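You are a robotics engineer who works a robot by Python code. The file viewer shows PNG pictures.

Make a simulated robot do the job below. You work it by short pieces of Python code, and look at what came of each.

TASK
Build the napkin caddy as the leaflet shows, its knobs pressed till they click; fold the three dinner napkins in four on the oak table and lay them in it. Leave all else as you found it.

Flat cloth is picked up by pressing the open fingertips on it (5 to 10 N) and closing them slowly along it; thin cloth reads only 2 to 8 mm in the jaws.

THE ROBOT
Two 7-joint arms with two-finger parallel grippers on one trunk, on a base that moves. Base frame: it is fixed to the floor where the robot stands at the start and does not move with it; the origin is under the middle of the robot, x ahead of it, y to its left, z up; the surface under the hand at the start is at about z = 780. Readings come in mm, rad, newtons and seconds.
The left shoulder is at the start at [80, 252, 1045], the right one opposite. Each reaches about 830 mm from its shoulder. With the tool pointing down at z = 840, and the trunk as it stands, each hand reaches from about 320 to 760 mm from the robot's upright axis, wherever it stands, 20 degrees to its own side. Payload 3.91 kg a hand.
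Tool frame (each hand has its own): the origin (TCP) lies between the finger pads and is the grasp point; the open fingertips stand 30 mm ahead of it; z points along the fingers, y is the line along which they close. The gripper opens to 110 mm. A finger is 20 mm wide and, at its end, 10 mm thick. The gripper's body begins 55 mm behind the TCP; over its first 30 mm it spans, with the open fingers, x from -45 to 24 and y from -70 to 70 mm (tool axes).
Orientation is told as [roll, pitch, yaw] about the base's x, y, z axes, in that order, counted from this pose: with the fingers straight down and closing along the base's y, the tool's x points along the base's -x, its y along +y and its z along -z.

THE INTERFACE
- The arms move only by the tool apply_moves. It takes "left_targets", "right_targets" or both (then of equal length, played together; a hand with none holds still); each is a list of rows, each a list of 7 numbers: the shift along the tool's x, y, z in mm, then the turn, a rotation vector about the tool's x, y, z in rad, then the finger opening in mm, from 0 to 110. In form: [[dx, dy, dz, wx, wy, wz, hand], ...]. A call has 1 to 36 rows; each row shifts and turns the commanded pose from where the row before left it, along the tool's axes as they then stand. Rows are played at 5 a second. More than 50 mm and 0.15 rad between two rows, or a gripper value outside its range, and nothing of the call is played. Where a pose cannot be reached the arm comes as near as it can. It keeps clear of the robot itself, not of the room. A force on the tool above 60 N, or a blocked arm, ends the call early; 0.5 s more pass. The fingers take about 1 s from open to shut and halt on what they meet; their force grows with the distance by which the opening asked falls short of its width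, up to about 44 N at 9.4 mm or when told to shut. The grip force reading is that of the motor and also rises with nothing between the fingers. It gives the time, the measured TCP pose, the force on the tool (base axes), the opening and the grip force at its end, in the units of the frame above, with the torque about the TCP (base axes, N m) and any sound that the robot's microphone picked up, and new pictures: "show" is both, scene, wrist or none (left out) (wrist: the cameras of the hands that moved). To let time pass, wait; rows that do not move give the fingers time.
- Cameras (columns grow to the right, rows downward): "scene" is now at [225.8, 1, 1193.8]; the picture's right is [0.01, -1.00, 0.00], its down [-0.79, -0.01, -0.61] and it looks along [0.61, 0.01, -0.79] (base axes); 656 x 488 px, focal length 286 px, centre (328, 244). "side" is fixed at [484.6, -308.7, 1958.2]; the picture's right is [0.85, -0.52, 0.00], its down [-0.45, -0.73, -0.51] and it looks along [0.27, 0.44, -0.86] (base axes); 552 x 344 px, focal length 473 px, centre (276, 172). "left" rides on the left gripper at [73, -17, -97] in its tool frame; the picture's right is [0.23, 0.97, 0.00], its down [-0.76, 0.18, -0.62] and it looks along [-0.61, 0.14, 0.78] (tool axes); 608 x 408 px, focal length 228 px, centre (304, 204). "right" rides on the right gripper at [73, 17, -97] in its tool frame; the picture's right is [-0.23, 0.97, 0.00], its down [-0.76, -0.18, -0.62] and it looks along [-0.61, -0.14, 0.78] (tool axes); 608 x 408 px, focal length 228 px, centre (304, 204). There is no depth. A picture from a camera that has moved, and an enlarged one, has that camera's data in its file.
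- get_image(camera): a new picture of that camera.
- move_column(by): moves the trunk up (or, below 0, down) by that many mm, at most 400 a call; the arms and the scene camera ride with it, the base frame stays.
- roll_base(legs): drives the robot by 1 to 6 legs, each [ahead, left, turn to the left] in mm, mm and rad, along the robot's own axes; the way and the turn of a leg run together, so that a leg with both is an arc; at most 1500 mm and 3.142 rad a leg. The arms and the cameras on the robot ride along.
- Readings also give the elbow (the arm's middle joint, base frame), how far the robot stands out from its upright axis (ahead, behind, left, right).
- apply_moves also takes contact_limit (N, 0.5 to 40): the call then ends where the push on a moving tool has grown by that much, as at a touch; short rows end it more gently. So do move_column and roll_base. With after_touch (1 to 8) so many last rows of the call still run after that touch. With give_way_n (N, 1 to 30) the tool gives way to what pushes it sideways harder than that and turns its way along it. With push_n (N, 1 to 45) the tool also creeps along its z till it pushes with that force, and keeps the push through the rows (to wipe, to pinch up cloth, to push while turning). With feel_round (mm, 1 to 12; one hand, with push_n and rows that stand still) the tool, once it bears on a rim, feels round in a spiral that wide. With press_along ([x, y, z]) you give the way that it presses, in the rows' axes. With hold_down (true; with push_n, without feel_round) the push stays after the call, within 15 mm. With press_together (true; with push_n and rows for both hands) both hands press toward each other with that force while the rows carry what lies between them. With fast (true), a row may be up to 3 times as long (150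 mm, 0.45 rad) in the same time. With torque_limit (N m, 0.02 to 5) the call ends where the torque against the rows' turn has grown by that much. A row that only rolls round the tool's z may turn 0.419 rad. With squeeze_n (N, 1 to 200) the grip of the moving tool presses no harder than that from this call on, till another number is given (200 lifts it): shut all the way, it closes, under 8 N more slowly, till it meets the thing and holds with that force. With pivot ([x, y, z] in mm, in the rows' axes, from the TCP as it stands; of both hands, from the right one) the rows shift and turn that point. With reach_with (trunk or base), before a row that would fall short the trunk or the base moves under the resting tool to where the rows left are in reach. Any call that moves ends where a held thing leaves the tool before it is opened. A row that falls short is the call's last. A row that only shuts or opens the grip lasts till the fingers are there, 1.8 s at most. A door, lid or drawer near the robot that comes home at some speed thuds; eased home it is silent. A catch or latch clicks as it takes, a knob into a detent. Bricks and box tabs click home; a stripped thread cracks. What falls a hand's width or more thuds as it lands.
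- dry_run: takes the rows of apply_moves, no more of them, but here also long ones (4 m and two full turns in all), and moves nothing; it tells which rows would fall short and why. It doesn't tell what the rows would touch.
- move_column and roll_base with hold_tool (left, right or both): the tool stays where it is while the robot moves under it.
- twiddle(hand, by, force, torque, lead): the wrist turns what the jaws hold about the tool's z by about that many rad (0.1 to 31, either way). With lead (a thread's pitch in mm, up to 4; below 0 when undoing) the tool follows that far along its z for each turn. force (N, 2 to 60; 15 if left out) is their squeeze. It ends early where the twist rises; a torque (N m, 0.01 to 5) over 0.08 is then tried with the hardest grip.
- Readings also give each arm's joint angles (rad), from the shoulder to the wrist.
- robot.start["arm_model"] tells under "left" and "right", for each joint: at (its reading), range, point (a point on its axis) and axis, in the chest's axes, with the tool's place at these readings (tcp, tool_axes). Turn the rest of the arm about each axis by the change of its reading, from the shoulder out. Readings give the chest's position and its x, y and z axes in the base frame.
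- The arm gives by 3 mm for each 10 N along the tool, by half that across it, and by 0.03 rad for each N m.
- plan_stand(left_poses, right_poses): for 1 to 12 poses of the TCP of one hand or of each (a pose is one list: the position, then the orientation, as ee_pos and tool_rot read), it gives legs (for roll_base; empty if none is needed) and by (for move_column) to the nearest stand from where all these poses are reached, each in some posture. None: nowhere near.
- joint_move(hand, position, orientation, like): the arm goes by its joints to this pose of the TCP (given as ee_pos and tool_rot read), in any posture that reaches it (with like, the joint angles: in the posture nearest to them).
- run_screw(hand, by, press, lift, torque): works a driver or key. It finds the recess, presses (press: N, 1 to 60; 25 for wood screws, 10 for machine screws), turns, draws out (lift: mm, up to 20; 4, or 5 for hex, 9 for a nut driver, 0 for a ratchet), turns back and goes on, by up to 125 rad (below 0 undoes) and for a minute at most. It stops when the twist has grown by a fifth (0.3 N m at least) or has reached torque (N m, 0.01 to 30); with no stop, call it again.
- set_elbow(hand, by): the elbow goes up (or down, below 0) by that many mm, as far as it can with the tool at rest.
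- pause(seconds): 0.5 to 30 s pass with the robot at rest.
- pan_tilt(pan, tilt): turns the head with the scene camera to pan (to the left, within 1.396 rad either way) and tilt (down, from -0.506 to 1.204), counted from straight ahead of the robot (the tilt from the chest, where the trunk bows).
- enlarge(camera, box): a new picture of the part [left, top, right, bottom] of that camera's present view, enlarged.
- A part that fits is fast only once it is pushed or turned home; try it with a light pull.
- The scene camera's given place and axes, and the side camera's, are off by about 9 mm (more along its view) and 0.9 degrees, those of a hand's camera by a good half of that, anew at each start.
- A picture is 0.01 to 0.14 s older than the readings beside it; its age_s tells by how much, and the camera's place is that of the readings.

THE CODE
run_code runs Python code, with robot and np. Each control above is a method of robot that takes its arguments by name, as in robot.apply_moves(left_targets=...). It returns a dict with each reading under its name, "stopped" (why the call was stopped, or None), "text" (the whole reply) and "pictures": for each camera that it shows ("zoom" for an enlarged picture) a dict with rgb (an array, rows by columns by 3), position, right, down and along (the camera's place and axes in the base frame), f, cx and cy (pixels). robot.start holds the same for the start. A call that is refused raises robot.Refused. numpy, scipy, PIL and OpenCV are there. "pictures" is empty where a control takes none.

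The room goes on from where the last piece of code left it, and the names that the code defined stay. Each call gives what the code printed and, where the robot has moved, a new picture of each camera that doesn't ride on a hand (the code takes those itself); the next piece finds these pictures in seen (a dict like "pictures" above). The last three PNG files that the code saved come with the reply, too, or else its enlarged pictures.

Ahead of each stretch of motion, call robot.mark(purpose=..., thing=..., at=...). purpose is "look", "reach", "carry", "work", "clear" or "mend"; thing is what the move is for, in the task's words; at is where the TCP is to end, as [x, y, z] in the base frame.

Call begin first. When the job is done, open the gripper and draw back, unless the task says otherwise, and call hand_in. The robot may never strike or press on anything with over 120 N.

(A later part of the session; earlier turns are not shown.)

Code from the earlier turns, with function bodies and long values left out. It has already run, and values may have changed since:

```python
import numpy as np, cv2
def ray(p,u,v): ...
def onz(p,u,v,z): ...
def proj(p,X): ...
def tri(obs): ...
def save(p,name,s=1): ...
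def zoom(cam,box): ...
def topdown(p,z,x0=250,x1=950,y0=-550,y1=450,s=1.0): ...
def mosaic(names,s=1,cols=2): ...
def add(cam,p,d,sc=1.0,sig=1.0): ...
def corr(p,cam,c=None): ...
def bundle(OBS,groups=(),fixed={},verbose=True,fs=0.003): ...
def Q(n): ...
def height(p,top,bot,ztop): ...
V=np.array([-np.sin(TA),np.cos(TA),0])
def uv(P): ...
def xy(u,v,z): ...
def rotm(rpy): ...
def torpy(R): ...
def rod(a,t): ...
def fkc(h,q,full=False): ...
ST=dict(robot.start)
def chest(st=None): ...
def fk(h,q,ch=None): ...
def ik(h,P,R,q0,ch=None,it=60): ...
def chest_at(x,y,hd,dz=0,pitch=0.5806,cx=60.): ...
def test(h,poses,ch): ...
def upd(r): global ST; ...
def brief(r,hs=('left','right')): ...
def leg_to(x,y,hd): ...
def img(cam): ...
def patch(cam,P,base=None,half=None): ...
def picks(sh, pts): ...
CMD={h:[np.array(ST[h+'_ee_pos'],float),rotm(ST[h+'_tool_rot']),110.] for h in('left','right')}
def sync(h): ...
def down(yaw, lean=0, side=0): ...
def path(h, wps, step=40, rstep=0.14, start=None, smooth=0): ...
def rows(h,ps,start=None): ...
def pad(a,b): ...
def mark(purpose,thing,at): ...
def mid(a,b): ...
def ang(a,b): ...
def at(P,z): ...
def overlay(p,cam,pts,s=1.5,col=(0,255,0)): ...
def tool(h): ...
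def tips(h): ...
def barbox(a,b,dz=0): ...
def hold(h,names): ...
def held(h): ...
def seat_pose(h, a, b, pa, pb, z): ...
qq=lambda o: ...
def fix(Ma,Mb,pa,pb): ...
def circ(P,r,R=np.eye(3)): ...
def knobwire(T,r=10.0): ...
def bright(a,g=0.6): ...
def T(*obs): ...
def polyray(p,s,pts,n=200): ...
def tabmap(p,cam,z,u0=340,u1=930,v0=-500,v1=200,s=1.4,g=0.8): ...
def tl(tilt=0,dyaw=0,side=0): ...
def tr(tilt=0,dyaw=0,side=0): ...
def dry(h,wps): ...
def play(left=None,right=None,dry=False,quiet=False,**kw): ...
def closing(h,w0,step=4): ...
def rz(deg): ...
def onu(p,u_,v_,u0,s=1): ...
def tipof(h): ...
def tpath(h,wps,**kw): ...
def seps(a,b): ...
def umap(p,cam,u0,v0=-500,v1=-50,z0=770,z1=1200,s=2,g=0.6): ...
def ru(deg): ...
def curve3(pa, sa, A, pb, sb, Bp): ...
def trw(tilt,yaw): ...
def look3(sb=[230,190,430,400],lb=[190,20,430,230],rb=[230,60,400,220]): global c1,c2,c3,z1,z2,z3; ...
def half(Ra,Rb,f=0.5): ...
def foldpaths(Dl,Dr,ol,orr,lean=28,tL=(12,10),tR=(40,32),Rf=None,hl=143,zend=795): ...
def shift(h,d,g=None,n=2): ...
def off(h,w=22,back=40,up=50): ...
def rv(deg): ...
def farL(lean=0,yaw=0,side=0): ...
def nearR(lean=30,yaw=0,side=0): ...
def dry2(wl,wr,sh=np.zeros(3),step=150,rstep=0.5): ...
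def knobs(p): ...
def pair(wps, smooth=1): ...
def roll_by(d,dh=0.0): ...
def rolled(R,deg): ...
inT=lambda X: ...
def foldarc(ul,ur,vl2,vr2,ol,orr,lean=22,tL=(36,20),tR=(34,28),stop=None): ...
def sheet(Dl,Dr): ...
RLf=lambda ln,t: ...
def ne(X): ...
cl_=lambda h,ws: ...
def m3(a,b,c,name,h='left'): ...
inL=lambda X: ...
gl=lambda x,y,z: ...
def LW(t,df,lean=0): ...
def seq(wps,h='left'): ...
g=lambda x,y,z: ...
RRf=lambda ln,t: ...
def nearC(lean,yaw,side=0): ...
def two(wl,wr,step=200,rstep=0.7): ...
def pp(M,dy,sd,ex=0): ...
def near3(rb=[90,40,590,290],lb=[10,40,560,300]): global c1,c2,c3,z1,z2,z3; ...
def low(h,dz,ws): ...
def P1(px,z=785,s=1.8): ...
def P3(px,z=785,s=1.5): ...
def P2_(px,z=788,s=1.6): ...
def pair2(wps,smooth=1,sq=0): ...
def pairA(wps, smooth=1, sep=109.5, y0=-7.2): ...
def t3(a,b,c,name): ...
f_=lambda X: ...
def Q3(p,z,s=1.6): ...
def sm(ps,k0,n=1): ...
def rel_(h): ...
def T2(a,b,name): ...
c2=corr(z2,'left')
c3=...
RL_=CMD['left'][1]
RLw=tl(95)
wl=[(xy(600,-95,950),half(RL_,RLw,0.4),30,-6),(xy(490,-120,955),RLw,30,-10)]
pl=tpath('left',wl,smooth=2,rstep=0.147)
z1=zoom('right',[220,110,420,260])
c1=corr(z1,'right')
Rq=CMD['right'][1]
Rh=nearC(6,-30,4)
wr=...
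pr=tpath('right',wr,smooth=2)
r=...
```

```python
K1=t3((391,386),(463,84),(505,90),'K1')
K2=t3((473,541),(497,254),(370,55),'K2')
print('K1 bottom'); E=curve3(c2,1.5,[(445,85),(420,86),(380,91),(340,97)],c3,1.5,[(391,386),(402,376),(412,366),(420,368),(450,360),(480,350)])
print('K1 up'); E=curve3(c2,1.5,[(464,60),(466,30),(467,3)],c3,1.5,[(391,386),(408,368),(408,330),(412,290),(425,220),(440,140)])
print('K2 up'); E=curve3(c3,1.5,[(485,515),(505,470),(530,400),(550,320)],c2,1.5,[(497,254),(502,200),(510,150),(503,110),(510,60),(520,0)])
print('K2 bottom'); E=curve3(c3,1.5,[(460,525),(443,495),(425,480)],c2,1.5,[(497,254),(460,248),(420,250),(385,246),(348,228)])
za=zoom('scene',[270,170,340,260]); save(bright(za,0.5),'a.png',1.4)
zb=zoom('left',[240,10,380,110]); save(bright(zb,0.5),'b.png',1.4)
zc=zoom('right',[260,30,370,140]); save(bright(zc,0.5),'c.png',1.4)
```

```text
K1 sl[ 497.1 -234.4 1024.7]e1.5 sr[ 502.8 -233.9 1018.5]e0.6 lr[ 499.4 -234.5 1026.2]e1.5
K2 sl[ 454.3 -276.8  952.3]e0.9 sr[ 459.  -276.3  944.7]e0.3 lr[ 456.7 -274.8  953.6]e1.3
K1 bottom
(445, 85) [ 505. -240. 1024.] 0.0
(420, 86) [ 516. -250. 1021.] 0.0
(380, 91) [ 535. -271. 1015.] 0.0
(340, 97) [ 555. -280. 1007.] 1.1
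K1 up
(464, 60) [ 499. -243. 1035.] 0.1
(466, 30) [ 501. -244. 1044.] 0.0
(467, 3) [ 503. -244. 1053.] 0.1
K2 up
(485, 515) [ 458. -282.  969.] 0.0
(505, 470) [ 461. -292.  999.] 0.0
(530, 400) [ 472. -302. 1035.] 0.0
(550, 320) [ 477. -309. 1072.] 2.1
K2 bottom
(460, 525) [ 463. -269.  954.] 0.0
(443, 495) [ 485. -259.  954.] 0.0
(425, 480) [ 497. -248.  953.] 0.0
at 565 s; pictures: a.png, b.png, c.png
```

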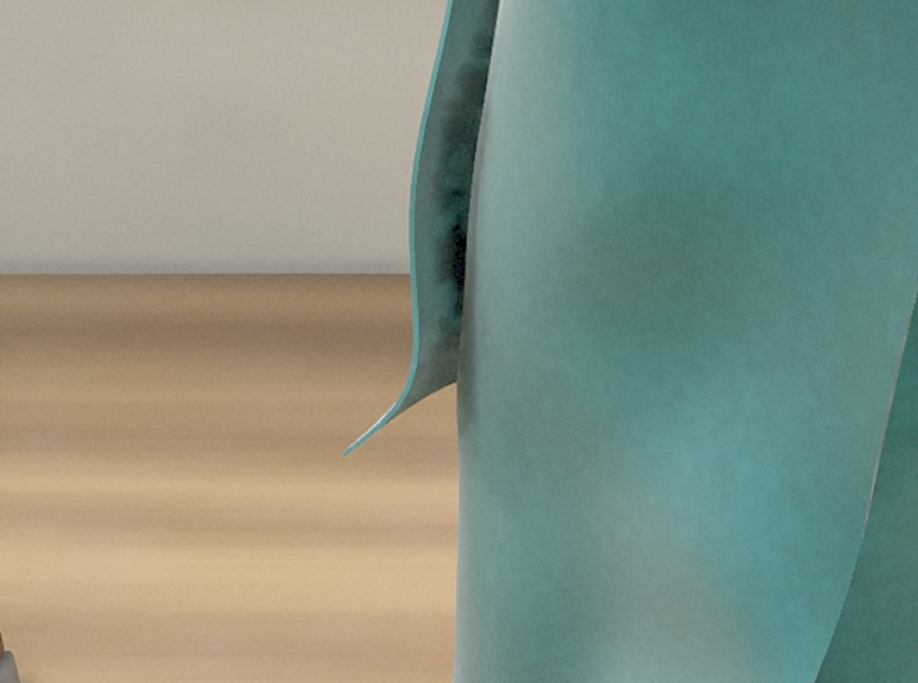

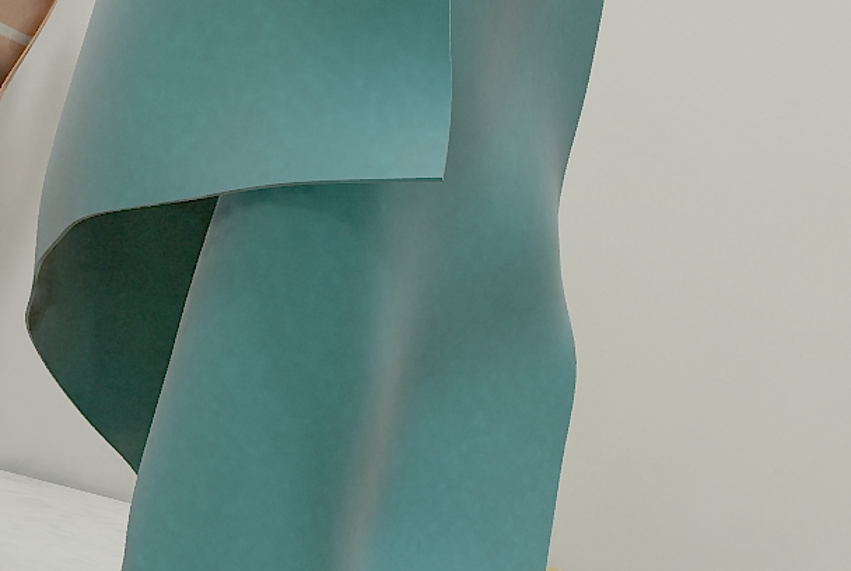

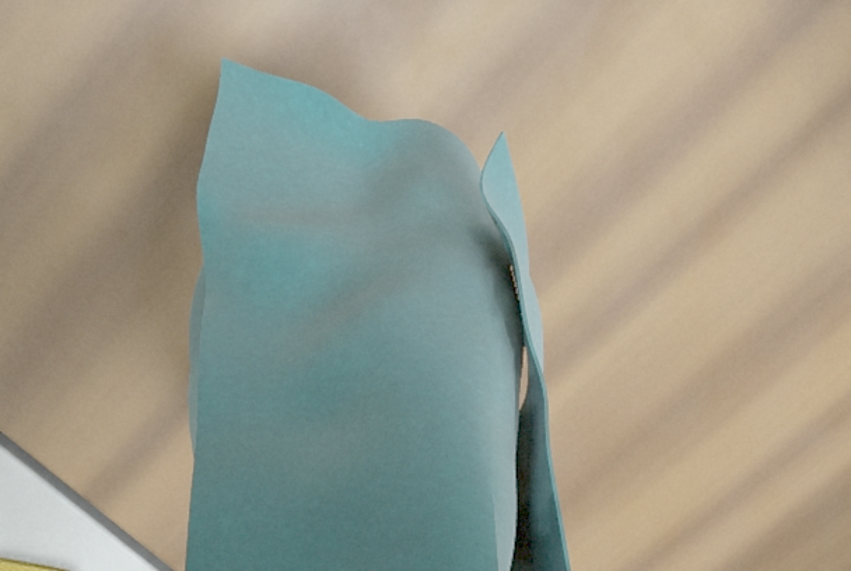

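```python
RQ=CMD['right'][1]
pr=tpath('right',[(xy(468,-290,1205),rolled(RQ,120),0,-15)],rstep=0.145)
r=play(None,pr,dry=True)
if 'every row' in r['text']:
    mark('carry','teal napkin',pr[-1][0]); r=play(None,pr)
    r=upd(robot.pause(seconds=3))
    look3([240,150,420,350],[220,20,420,230],[200,20,420,220])
```

```text
15 rows right hand would fall short: row 9, 10, 11, 12, 13, 14, 15 (row 9: the arm would meet the robot's body; short by 1.0 mm and 0.105 rad; the last pose is in reach with the trunk moved by 50.0 mm; with reach_with the robot looks for a place from which the rows are in reach)
at 565 s; pictures: scene, side
```

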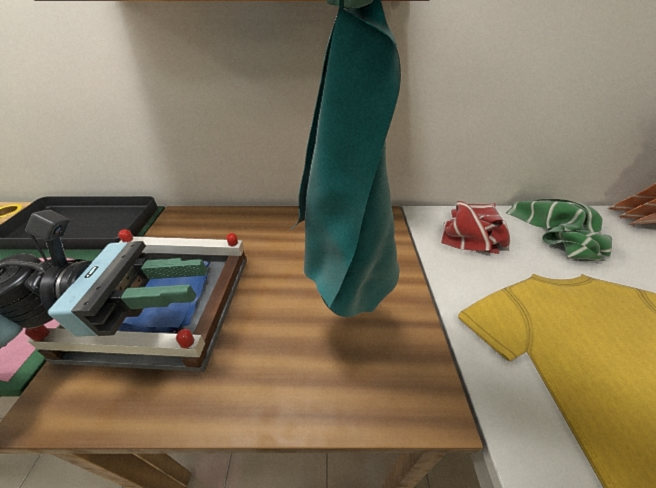

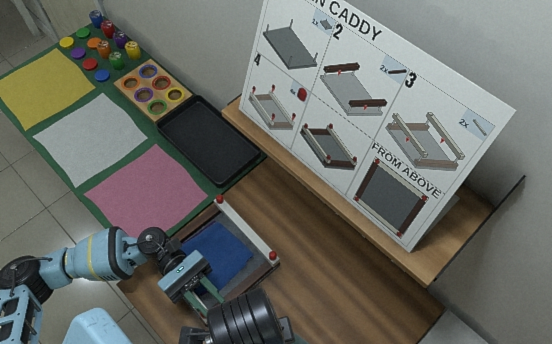

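```python
for T_ in (xy(490,-290,1205),xy(500,-295,1200),xy(515,-295,1200)):
    pr=tpath('right',[(T_,rolled(RQ,120),0,-15)],rstep=0.145)
    r=play(None,pr,dry=True)
    if 'every row' in r['text']:
        mark('carry','teal napkin',pr[-1][0]); r=play(None,pr)
        r=upd(robot.pause(seconds=3))
        look3([240,150,420,350],[220,20,420,230],[200,20,420,220]); break
```

```text
15 rows every row is in reach
t 569.1 stopped: None
right [538.4, -182.3, 1232.5] [0.054, 0.113, -2.408] F [0.0, -0.1, -0.7] T [0.01, -0.01, 0.05] w 1.7 gf 34.3 q [ 2.96  0.12 -1.59  1.13 -0.96  1.9   0.6 ]
{"right joints allow a turn about the tool's z of": [2.269, -3.665]}
at 572 s; pictures: scene, side, a.png, b.png, c.png
```

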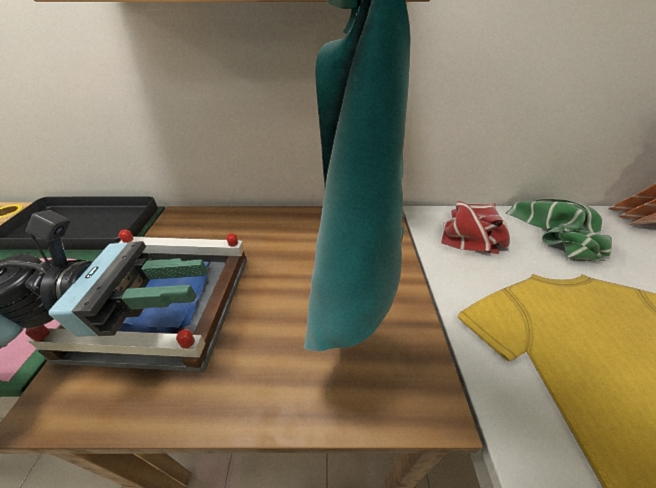

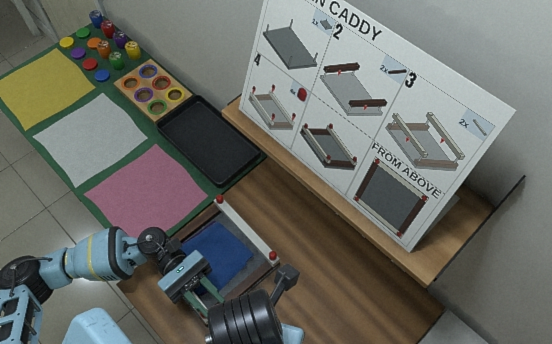

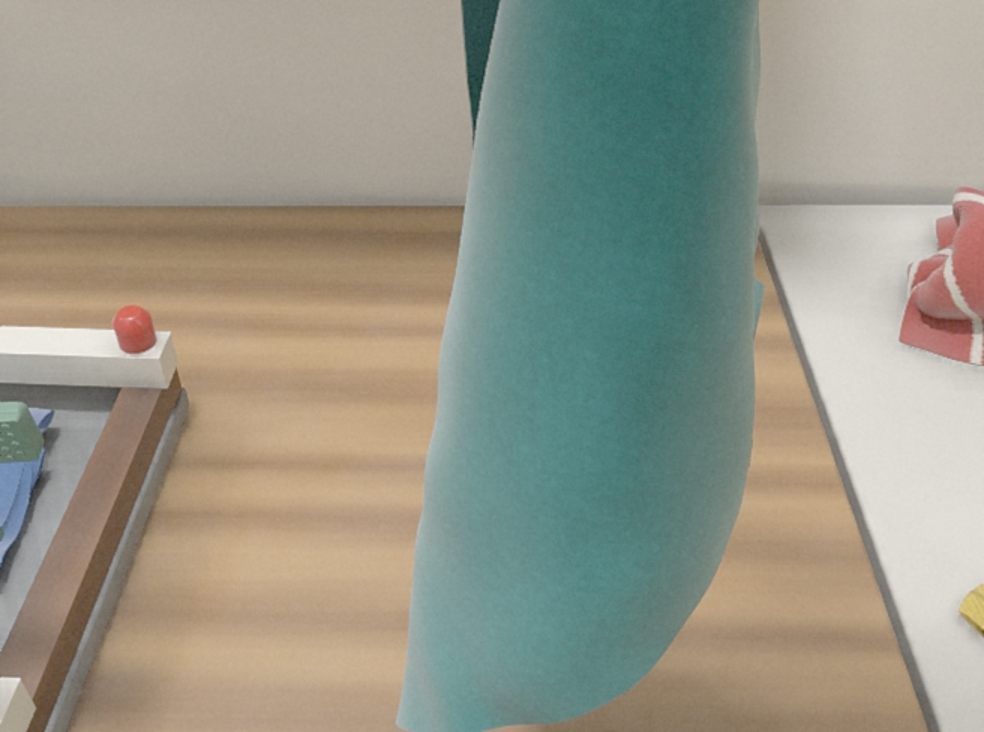

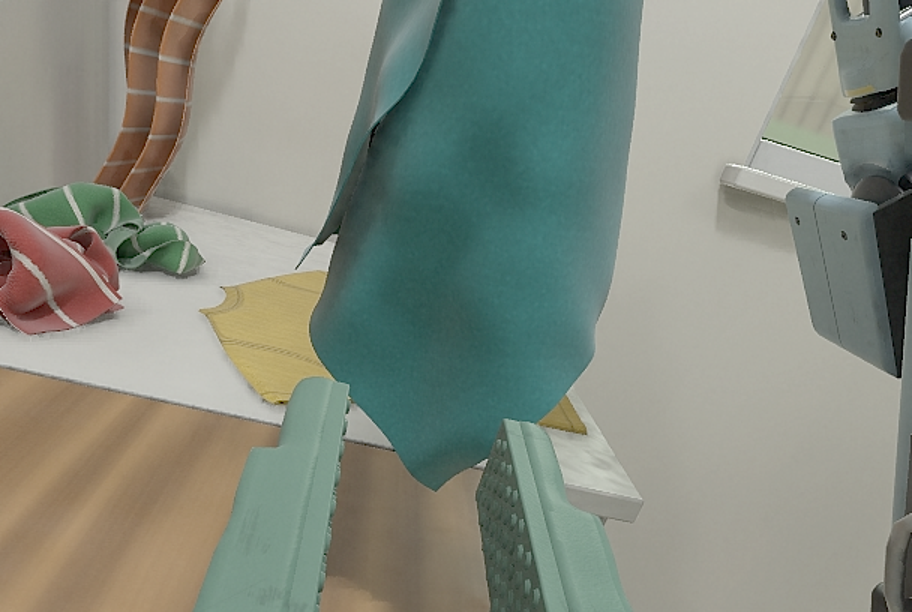

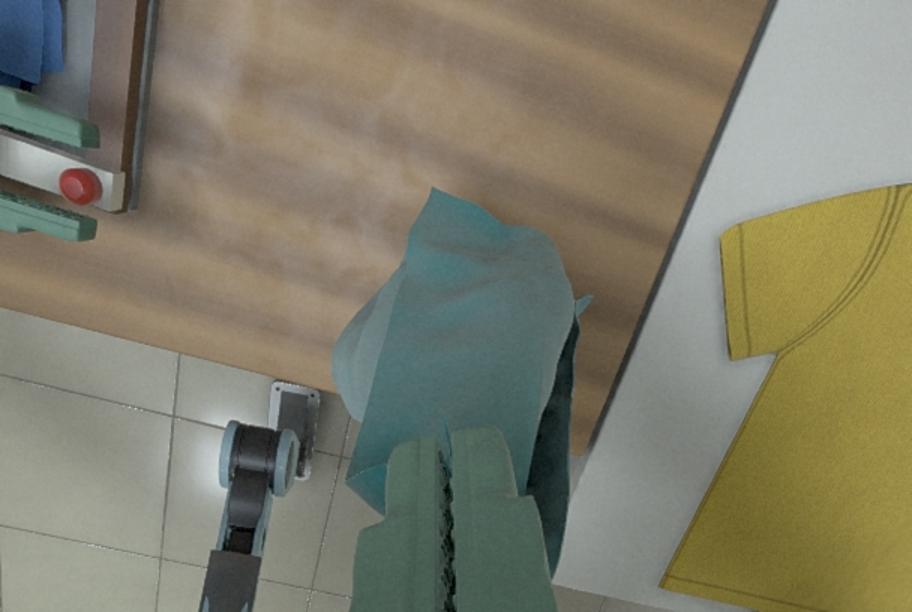

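```python
K2=t3(None,(296,268),(433,187),'K2')
print('up'); E=curve3(c2,1.5,[(315,240),(335,210),(360,160),(378,120),(405,92),(430,45)],c1,1.5,[(433,187),(425,205),(410,232),(408,262),(390,330),(370,400),(347,483)])
print('bottom'); E=curve3(c1,1.5,[(460,197),(485,210),(505,226),(540,230),(565,270)],c2,1.5,[(296,268),(305,255),(315,245),(330,238),(345,240),(380,250),(420,260)])
o,d=ray(c2,436/1.5,491/1.5)
for v_ in (-260,-280,-300,-320): X=o+d*(v_-o@V)/(d@V); print('bottom corner',uv(X).round(0),np.linalg.norm(X-tipof('right')).round(0))
o,d=ray(c3,397/1.5,722/1.5); print([uv(o+d*(z_-o[2])/d[2]).round(0).tolist() for z_ in (830,880,920,950)])
zb=zoom('left',[265,60,335,140]); save(bright(zb,0.5),'b.png',1.4)
zc=zoom('right',[280,65,380,165]); save(bright(zc,0.5),'c.png',1.4)
```

```text
K2 lr[ 531.7 -290.1  946.4]e3.3
up
(315, 240) [ 529. -290.  959.] 0.0
(335, 210) [ 523. -288.  972.] 0.1
(360, 160) [ 517. -285.  992.] 0.1
(378, 120) [ 513. -283. 1006.] 0.1
(405, 92) [ 505. -284. 1017.] 0.0
(430, 45) [ 500. -284. 1033.] 0.0
bottom
(460, 197) [ 529. -304.  955.] 0.0
(485, 210) [ 527. -317.  955.] 0.0
(505, 226) [ 522. -329.  954.] 0.0
(540, 230) [ 525. -348.  951.] 0.1
(565, 270) [ 511. -368.  948.] 0.0
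bottom corner [ 456. -260.  871.] 337.0
bottom corner [ 452. -280.  861.] 347.0
bottom corner [ 448. -300.  850.] 358.0
bottom corner [ 444. -320.  839.] 370.0
[[475.0, -239.0, 830.0], [446.0, -244.0, 880.0], [424.0, -248.0, 920.0], [407.0, -250.0, 950.0]]
at 572 s; pictures: b.png, c.png
```

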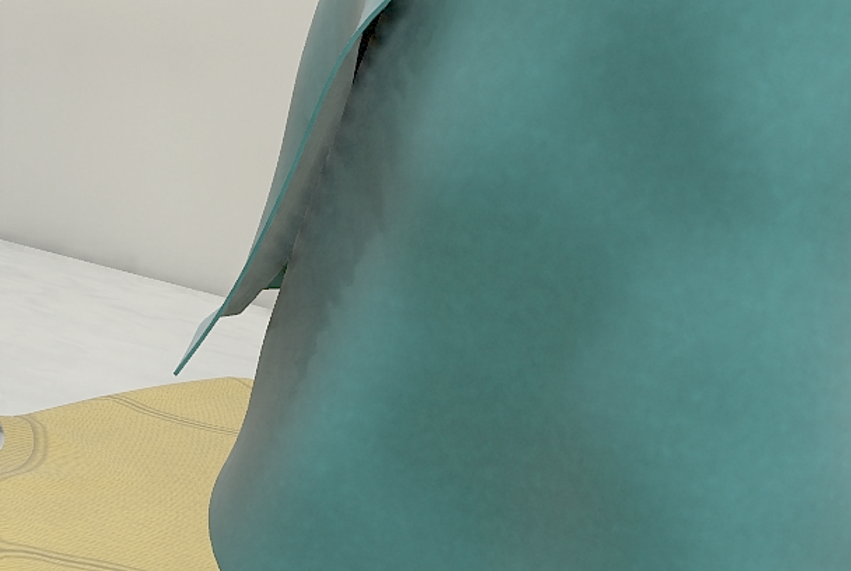

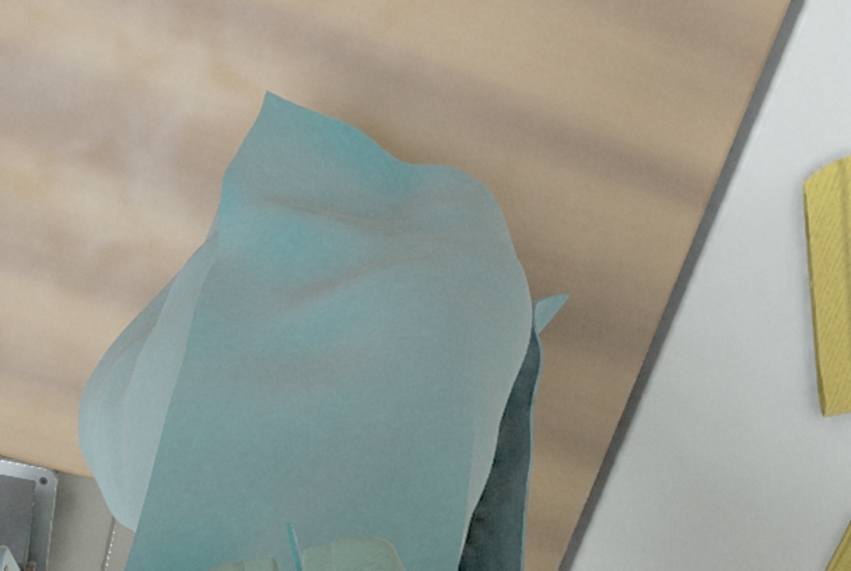

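```python
K=K2[0]; Rg=rolled(tl(96),20); Gt=K+16*Rg[:,2]+4*Rg[:,0]-8*Rg[:,1]
print(uv(Gt),uv(Rg[:,1]).round(2))
pl=tpath('left',[(Gt-80*Rg[:,2],Rg,22,-4),(Gt-52*Rg[:,2],Rg,22,-2)],smooth=1)
r=play(pl,dry=True)
if 'every row' in r['text']:
    mark('reach','teal napkin',pl[-1][0]); r=play(pl)
    look3([270,200,380,300],[245,100,385,230],[270,60,390,180])
```

```text
[ 537.898 -305.348  954.497] [-0.94 -0.04 -0.34]
6 rows every row is in reach
t 574.0 stopped: None
left [572.0, -104.2, 948.1] [-1.867, 1.201, -0.066] F [-0.1, -0.2, -0.1] T [-0.02, 0.01, 0.04] w 22.4 gf 0.0 q [ 1.38  0.64 -0.83  1.74 -0.69  0.79 -1.65]
{"left joints allow a turn about the tool's z of": [1.571, -5.934], 'the left forearm leant on something, up to 34 N': '', 'hardest press of base, trunk or arm so far': '31 N'}
at 575 s; hardest press of base, trunk or arm so far: 31 N; pictures: scene, side, a.png, b.png, c.png
```

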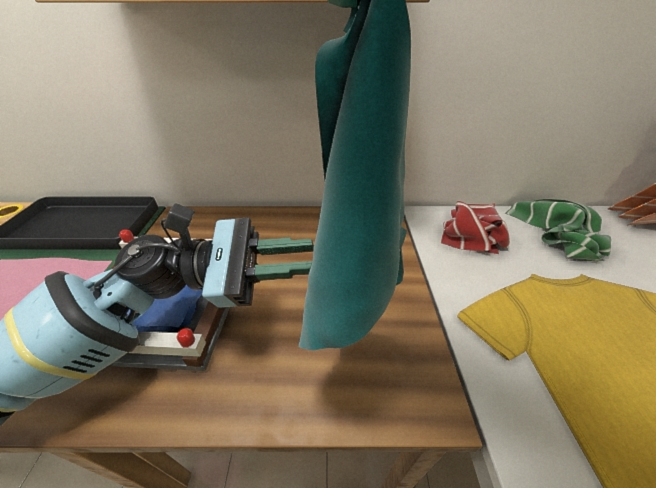

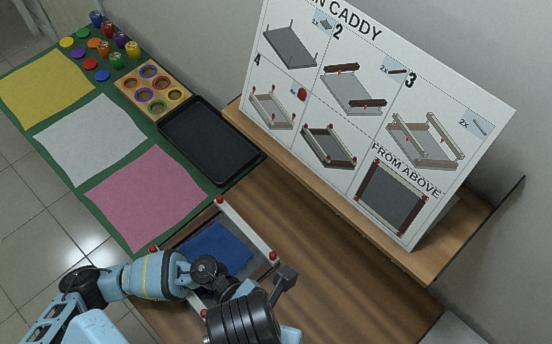

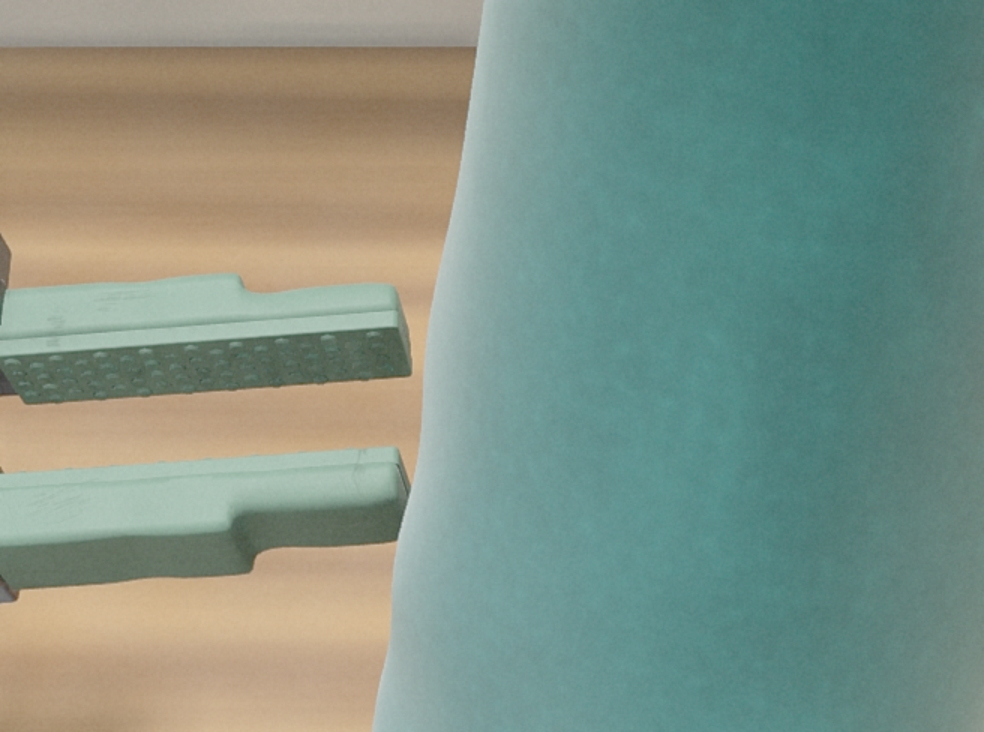

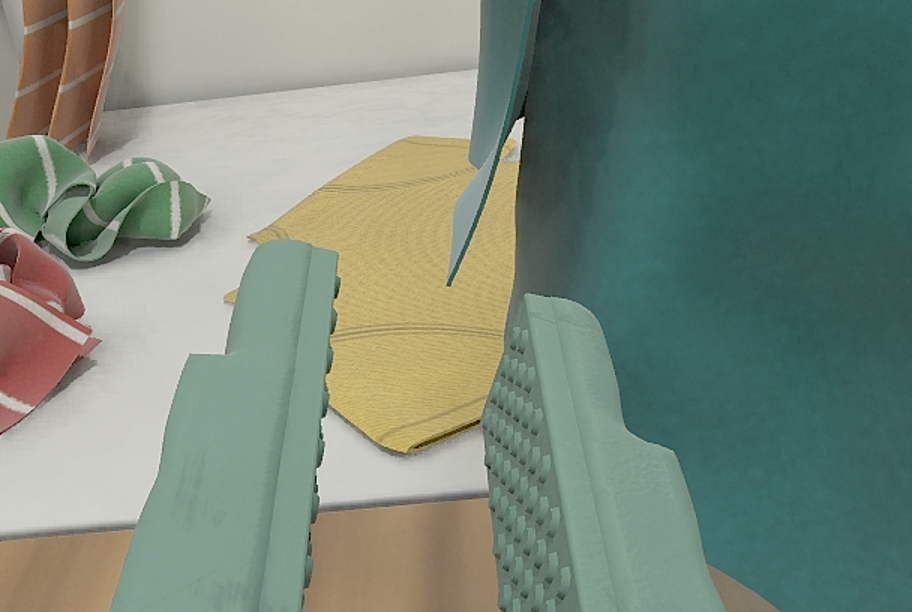

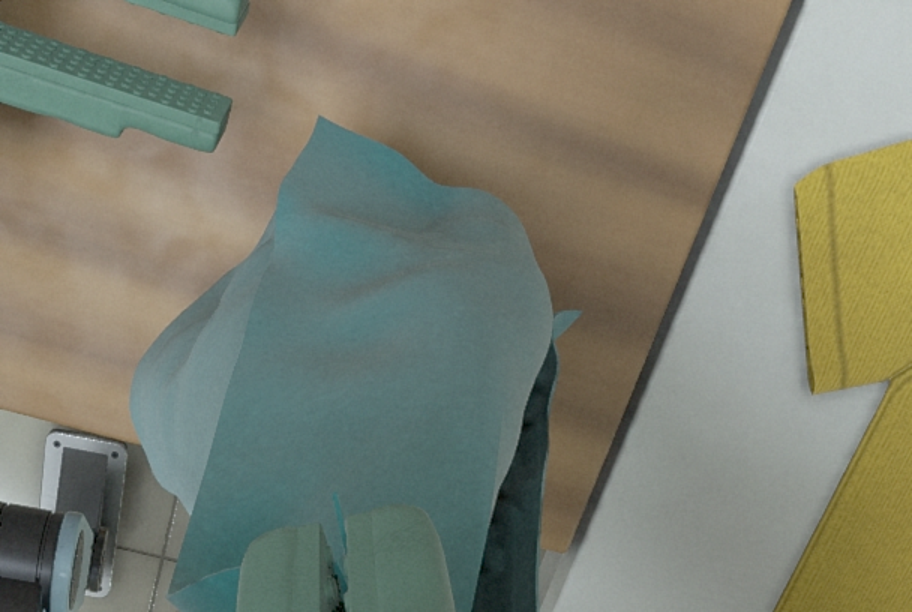

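```python
print(r['text'][:1500])
P,R=tool('left'); El=np.array(ST['left_elbow']); print('elbow',uv(El).round(0),'tcp',uv(P).round(0),'wrist~',uv(P-215*R[:,2]).round(0))
zs=zoom('side',[100,185,300,335]); save(bright(zs,0.55),'a.png',1.9); cs=corr(zs,'side')
z3_=zoom('scene',[0,200,280,420]); save(bright(z3_,0.5),'b.png',1.5)
sd_=img('side'); a=sd_['rgb'].astype(int); m=((a[...,0]>70)&(a[...,0]>1.7*a[...,1])&(a[...,0]>1.7*a[...,2])).astype(np.uint8)
n,lab,stt,cen=cv2.connectedComponentsWithStats(m); q=corr(sd_,'side')
print([(uv(onz(q,c[0]+.5,c[1]+.5,856)).round(0)[:2].tolist(),int(s_[4])) for c,s_ in zip(cen[1:],stt[1:]) if s_[4]>8 and c[1]>180])
print(robot.start['arm_model']['left'])
```

```text
t: 574.0
left_ee_pos: [572.0, -104.2, 948.1]
left_tool_rot: [-1.867, 1.201, -0.066]
left_contact_force: [-0.1, -0.2, -0.1]
left_ft_torque: [-0.02, 0.01, 0.04]
left_grip_width: 22.4
left_gripper_force: 0.0
left_joint angles: [1.377, 0.644, -0.831, 1.745, -0.691, 0.792, -1.651]
left_elbow: [266.9, 221.1, 861.2]
right_ee_pos: [535.4, -182.6, 1233.5]
right_tool_rot: [0.054, 0.115, -2.407]
right_contact_force: [-0.3, -0.2, -0.5]
right_ft_torque: [0.01, -0.03, 0.04]
right_grip_width: 1.7
right_gripper_force: 34.6
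right_joint angles: [2.965, 0.124, -1.585, 1.122, -0.958, 1.902, 0.593]
right_elbow: [437.9, -455.0, 1284.9]
left joints allow a turn about the tool's z of: [1.571, -5.934]
the left forearm leant on something, up to 34 N
trunk travel left (down, up): [-304.0, 210.0]
robot x, y, heading: [78.2, -266.0, 0.22]
stands out: [580.0, 320.0, 510.0, 330.0]
chest position: [136.4, -253.3, 1054.0]
chest axes: [[0.8156, 0.1848, -0.5484], [-0.2211, 0.9752, -0.0001], [0.5348, 0.1214, 0.8362]]
head pan, tilt: [0.0, 0.723]
hardest press of base, trunk or arm so far: 31 N
elbow [307. 160. 861.] tcp [ 537. -222.  948.] wrist~ [537.  -8. 925.]
[([697.0, 125.0], 38), ([1079.0, -255.0], 12), ([485.0, 137.0], 28), ([688.0, -87.0], 37), ([473.0, -74.0], 22)]
{'at': [2.13209, 0.83654, -1.10985, 2.09946, -1.35333, 1.95233, -1.84185], 'range': [[-1.15192, 2.96706], [-0.40143, 2.56563], [-2.56563, 2.56563], [0.03491, 2.51327], [-2.86234, 2.86234], [-2.00713, 2.00713], [-3.00197, 3.00197]], 'point': [[20.0, 182.0, 0.0], [20.0, 252.0, 0.0], [76.6, 326.1, 35.6], [218.6, 481.1, 140.6], [237.7, 403.5, 205.2], [236.8, 217.0, 299.4], [267.4, 216.7, 253.7]], 'axis': [[0.0, -1.0, 0.0], [-0.5322, 0.0, 0.8466], [-0.5672, -0.7424, -0.3566], [0.7562, -0.298, -0.5825], [0.0044, 0.8926, -0.4509], [0.802, 0.2662, 0.5348], [-0.556, 0.0055, 0.8311]], 'slides': [False, False, False, False, False, False, False], 'tcp': [342.5, 216.0, 141.5], 'tool_axes': [[-0.8312, 0.0016, -0.556], [0.0043, 1.0, -0.0037], [0.556, -0.0055, -0.8311]]}
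at 575 s; hardest press of base, trunk or arm so far: 31 N; pictures: a.png, b.png
```

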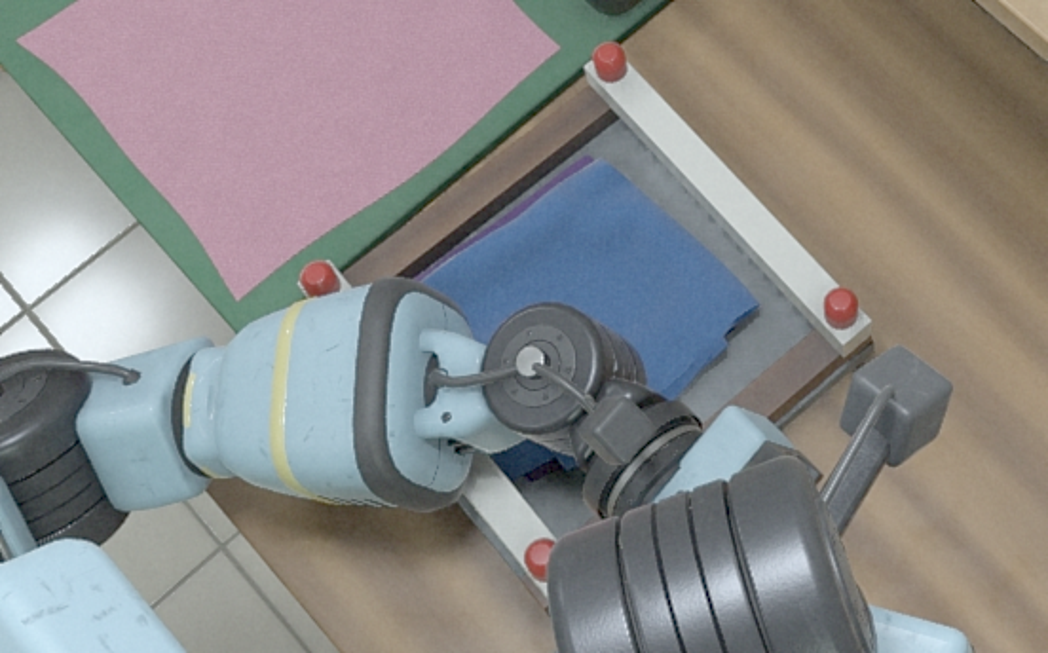

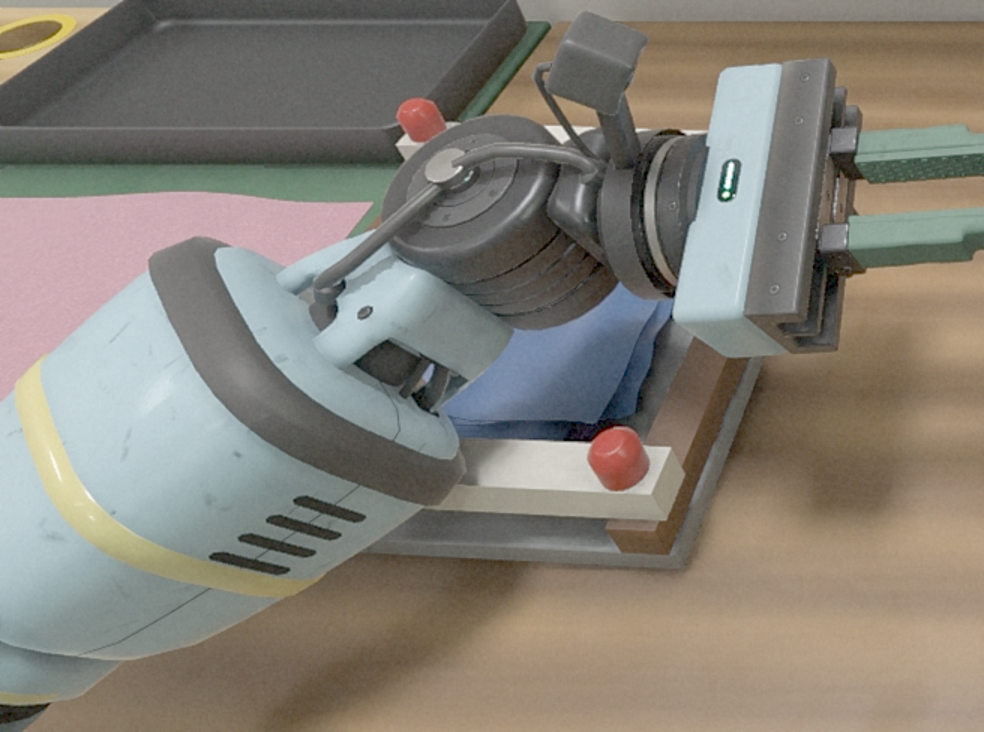

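```python
mark('mend','napkin caddy',CMD['left'][0])
r=upd(robot.set_elbow(hand='left',by=110)); brief(r,('left',)); print(uv(np.array(ST['left_elbow'])).round(0))
z3_=zoom('scene',[0,200,280,420]); save(bright(z3_,0.5),'d.png',1.5)
print(knobs(img('scene')).round(0).tolist())
look3([270,200,380,300],[245,100,385,230],[270,60,390,180])
save(bright(z3_,0.5),'a.png',1.5)
```

```text
t 576.3 stopped: None
left [573.4, -105.8, 946.2] [-1.887, 1.209, -0.086] F [0.2, 0.0, -0.2] T [-0.04, -0.01, -0.01] w 22.4 gf 0.1 q [ 1.86  0.8  -1.52  1.75  0.12  0.66 -2.27]
{'the left forearm leant on something, up to 19 N': '', 'hardest press of base, trunk or arm so far': '31 N'}
[338. 195. 971.]
[[698.0, 126.0, 852.0], [475.0, -77.0, 852.0]]
at 577 s; hardest press of base, trunk or arm so far: 31 N; pictures: scene, side, b.png, c.png, a.png
```

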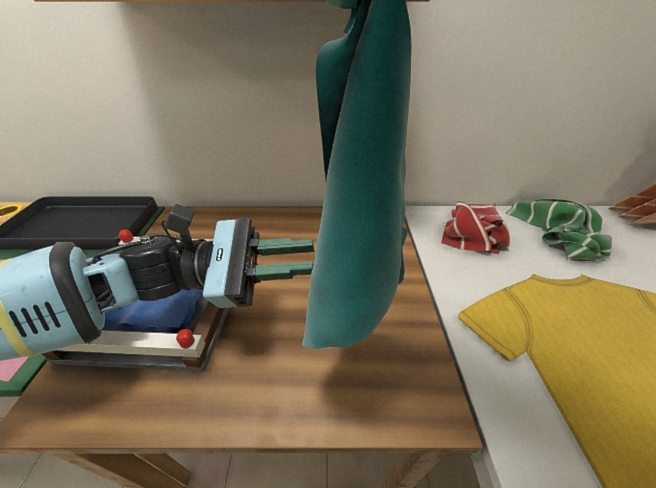

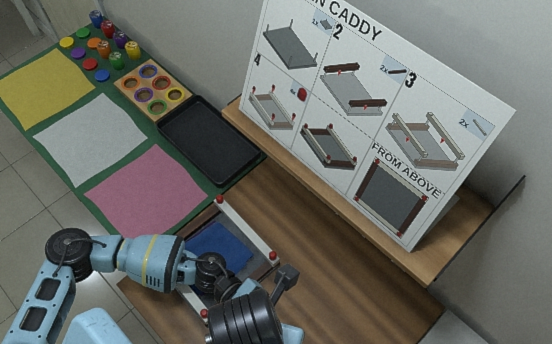

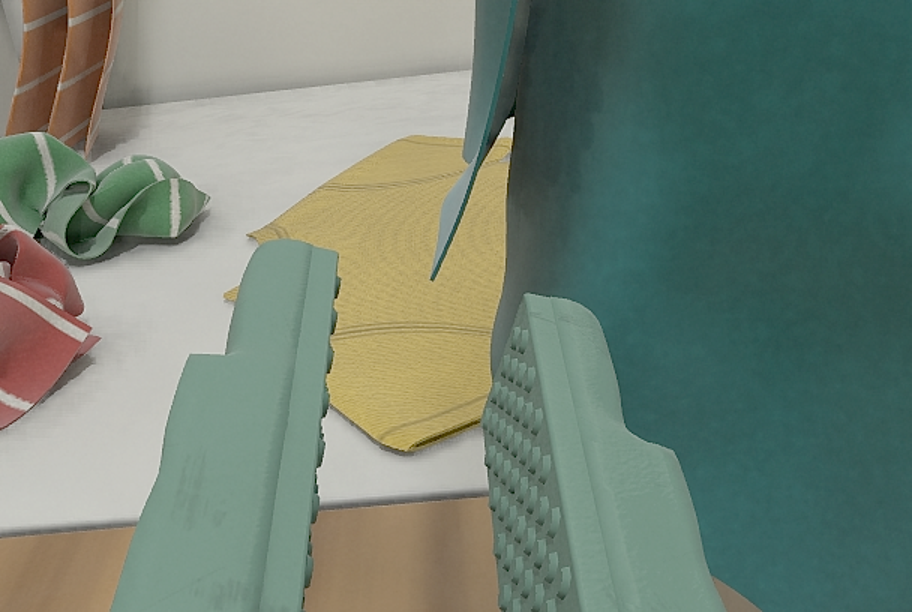

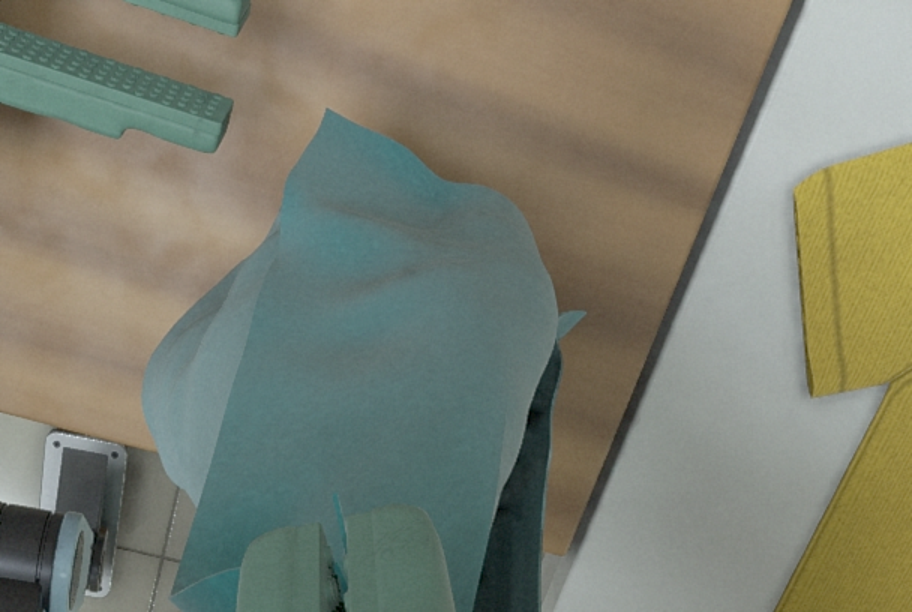

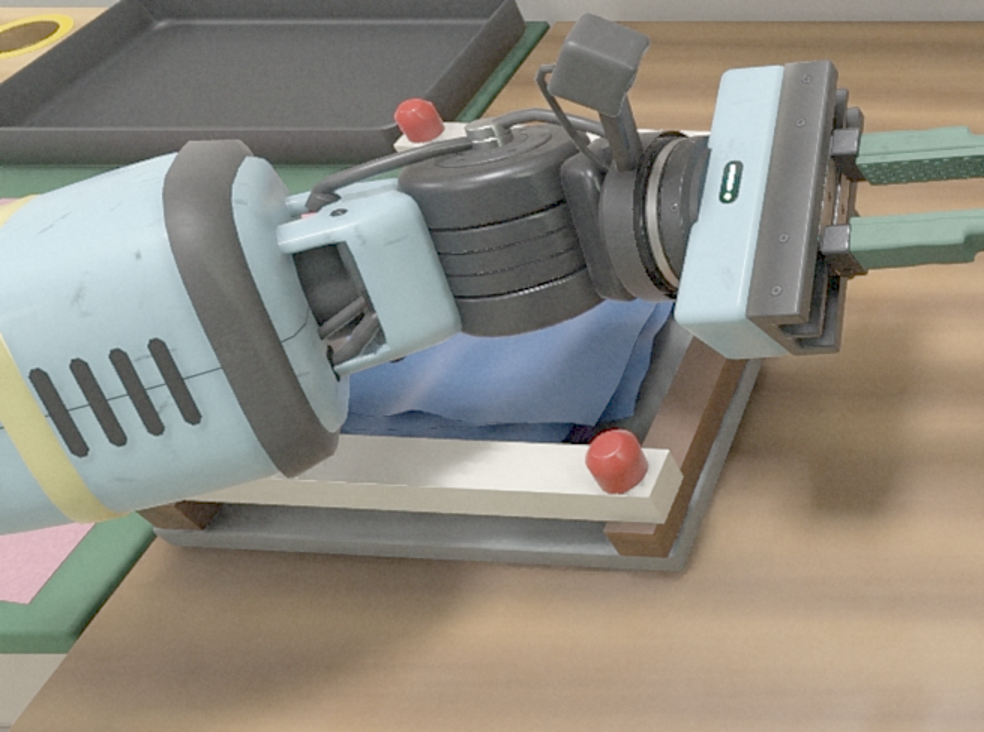

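```python
r=upd(robot.pause(seconds=2)); print([k for k in r if 'leant' in k])
look3([270,200,380,300],[255,110,375,230],[275,60,365,140])
```

```text
[]
at 579 s; hardest press of base, trunk or arm so far: 31 N; pictures: scene, side, a.png, b.png, c.png
```

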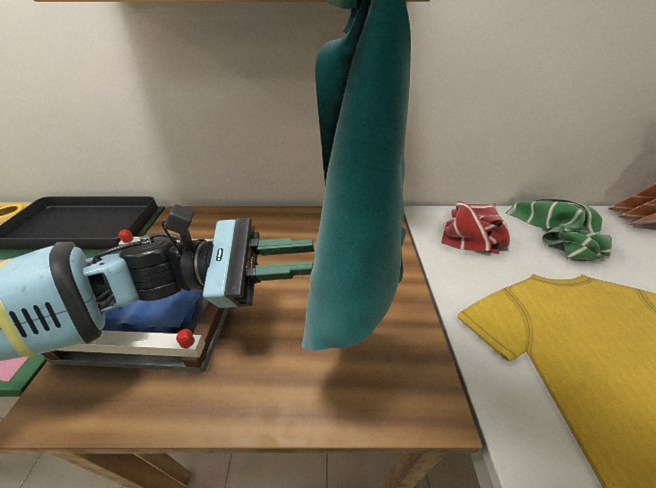

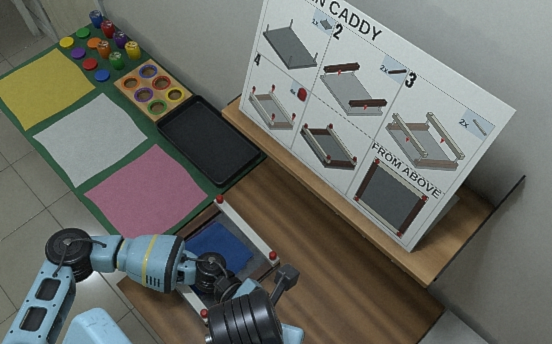

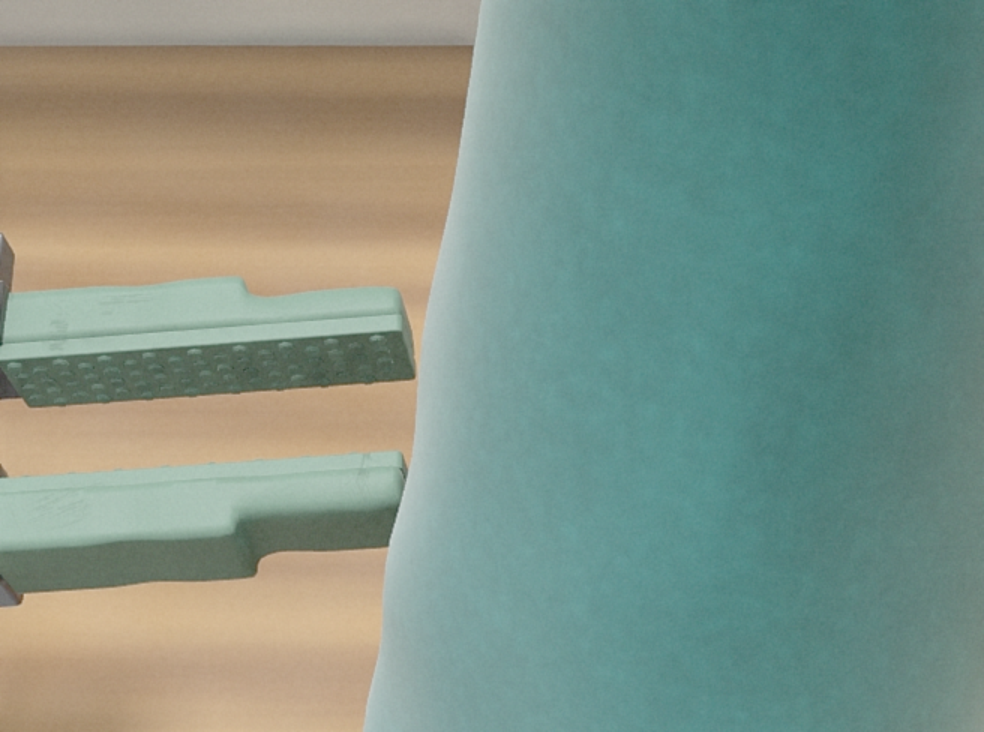

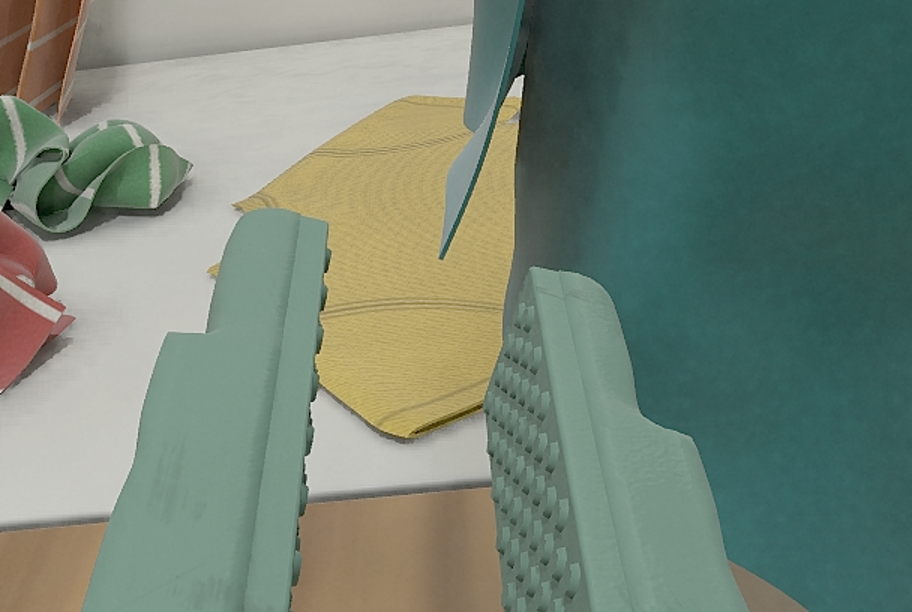

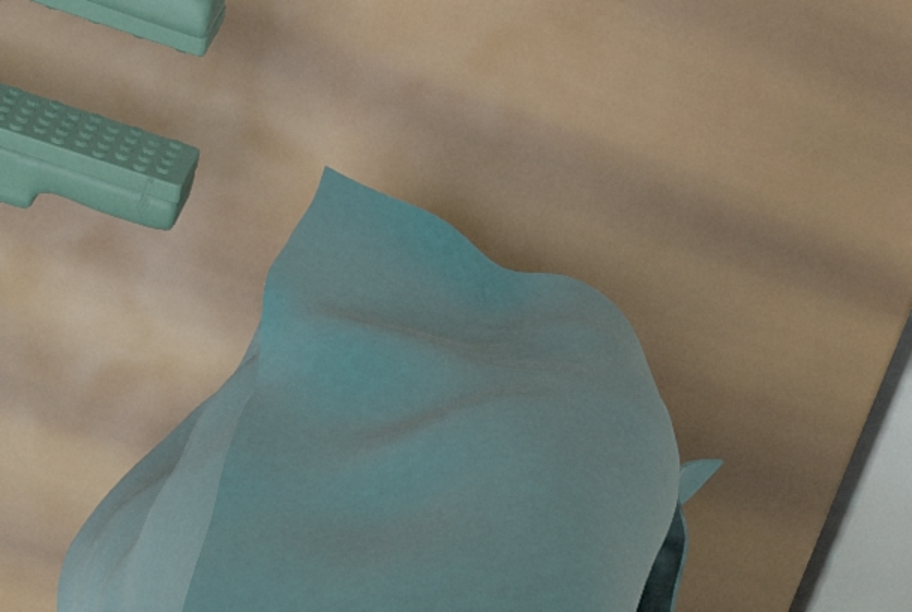

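```python
m3(None,(442,260),(326,167),'corner')
m3((404,452),(531,267),(182,186),'near finger top inner')
m3(None,(485,405),(199,149),'near finger bottom inner')
m3((403,330),(328,222),(205,55),'far finger top inner')
P_,R_=tool('left'); f_=lambda X:(R_.T@(X-P_)-[0,0,30]).round(1)
E=curve3(c2,1.5,[(458,225),(480,170),(500,105),(520,20)],c1,1.5,[(326,167),(312,205),(290,240),(268,270),(262,310),(260,345),(235,420),(210,520)]); print([f_(x).tolist() for x in E])
E=curve3(c1,1.5,[(370,188),(420,207),(455,230)],c2,1.5,[(442,260),(445,215),(448,175),(470,140),(465,122)]); print([f_(x).tolist() for x in E])
for p in ((515,200),(513,270),(505,310),(492,380)):
    o,d=ray(c2,p[0]/1.5,p[1]/1.5); ot=R_.T@(o-P_)-[0,0,30]; dt=R_.T@d
    print(p,[(ot+dt*(z_-ot[2])/dt[2]).round(0).tolist() for z_ in (15,35,55)])
```

```text
corner lr[-7.7 10.4 36.4]e3.4
near finger top inner sl[ 9.4 13.   1.2]e1.2 sr[14.5 17.   6.7]e5.1 lr[ 6.6 17.  10.9]e3.0
near finger bottom inner lr[-14.2  17.6   9.8]e3.6
far finger top inner sl[  9.4 -11.4   1. ]e1.2 sr[14.1 -7.   6.6]e5.1 lr[ 7.  -8.5 10.5]e3.7
(458, 225) [ 530. -291.  948.] 1.8
(480, 170) [ 528. -291.  956.] 0.0
(500, 105) [ 524. -290.  965.] 0.0
(520, 20) [ 521. -288.  976.] 0.0
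[[-2.4, 9.8, 36.7], [5.7, 9.0, 37.2], [15.4, 9.0, 37.4], [27.0, 8.3, 37.3]]
(370, 188) [ 528. -300.  957.] 0.6
(420, 207) [ 528. -311.  954.] 0.8
(455, 230) [ 527. -319.  952.] 1.8
[[6.3, 8.4, 46.6], [2.5, 10.2, 56.9], [-0.1, 12.3, 64.8]]
(515, 200) [[12.0, 10.0, 15.0], [3.0, 15.0, 35.0], [-5.0, 19.0, 55.0]]
(513, 270) [[2.0, 13.0, 15.0], [-7.0, 18.0, 35.0], [-17.0, 22.0, 55.0]]
(505, 310) [[-4.0, 14.0, 15.0], [-14.0, 19.0, 35.0], [-25.0, 23.0, 55.0]]
(492, 380) [[-15.0, 15.0, 15.0], [-27.0, 20.0, 35.0], [-40.0, 25.0, 55.0]]
at 579 s; hardest press of base, trunk or arm so far: 31 N; pictures: none, as the robot has not moved
```

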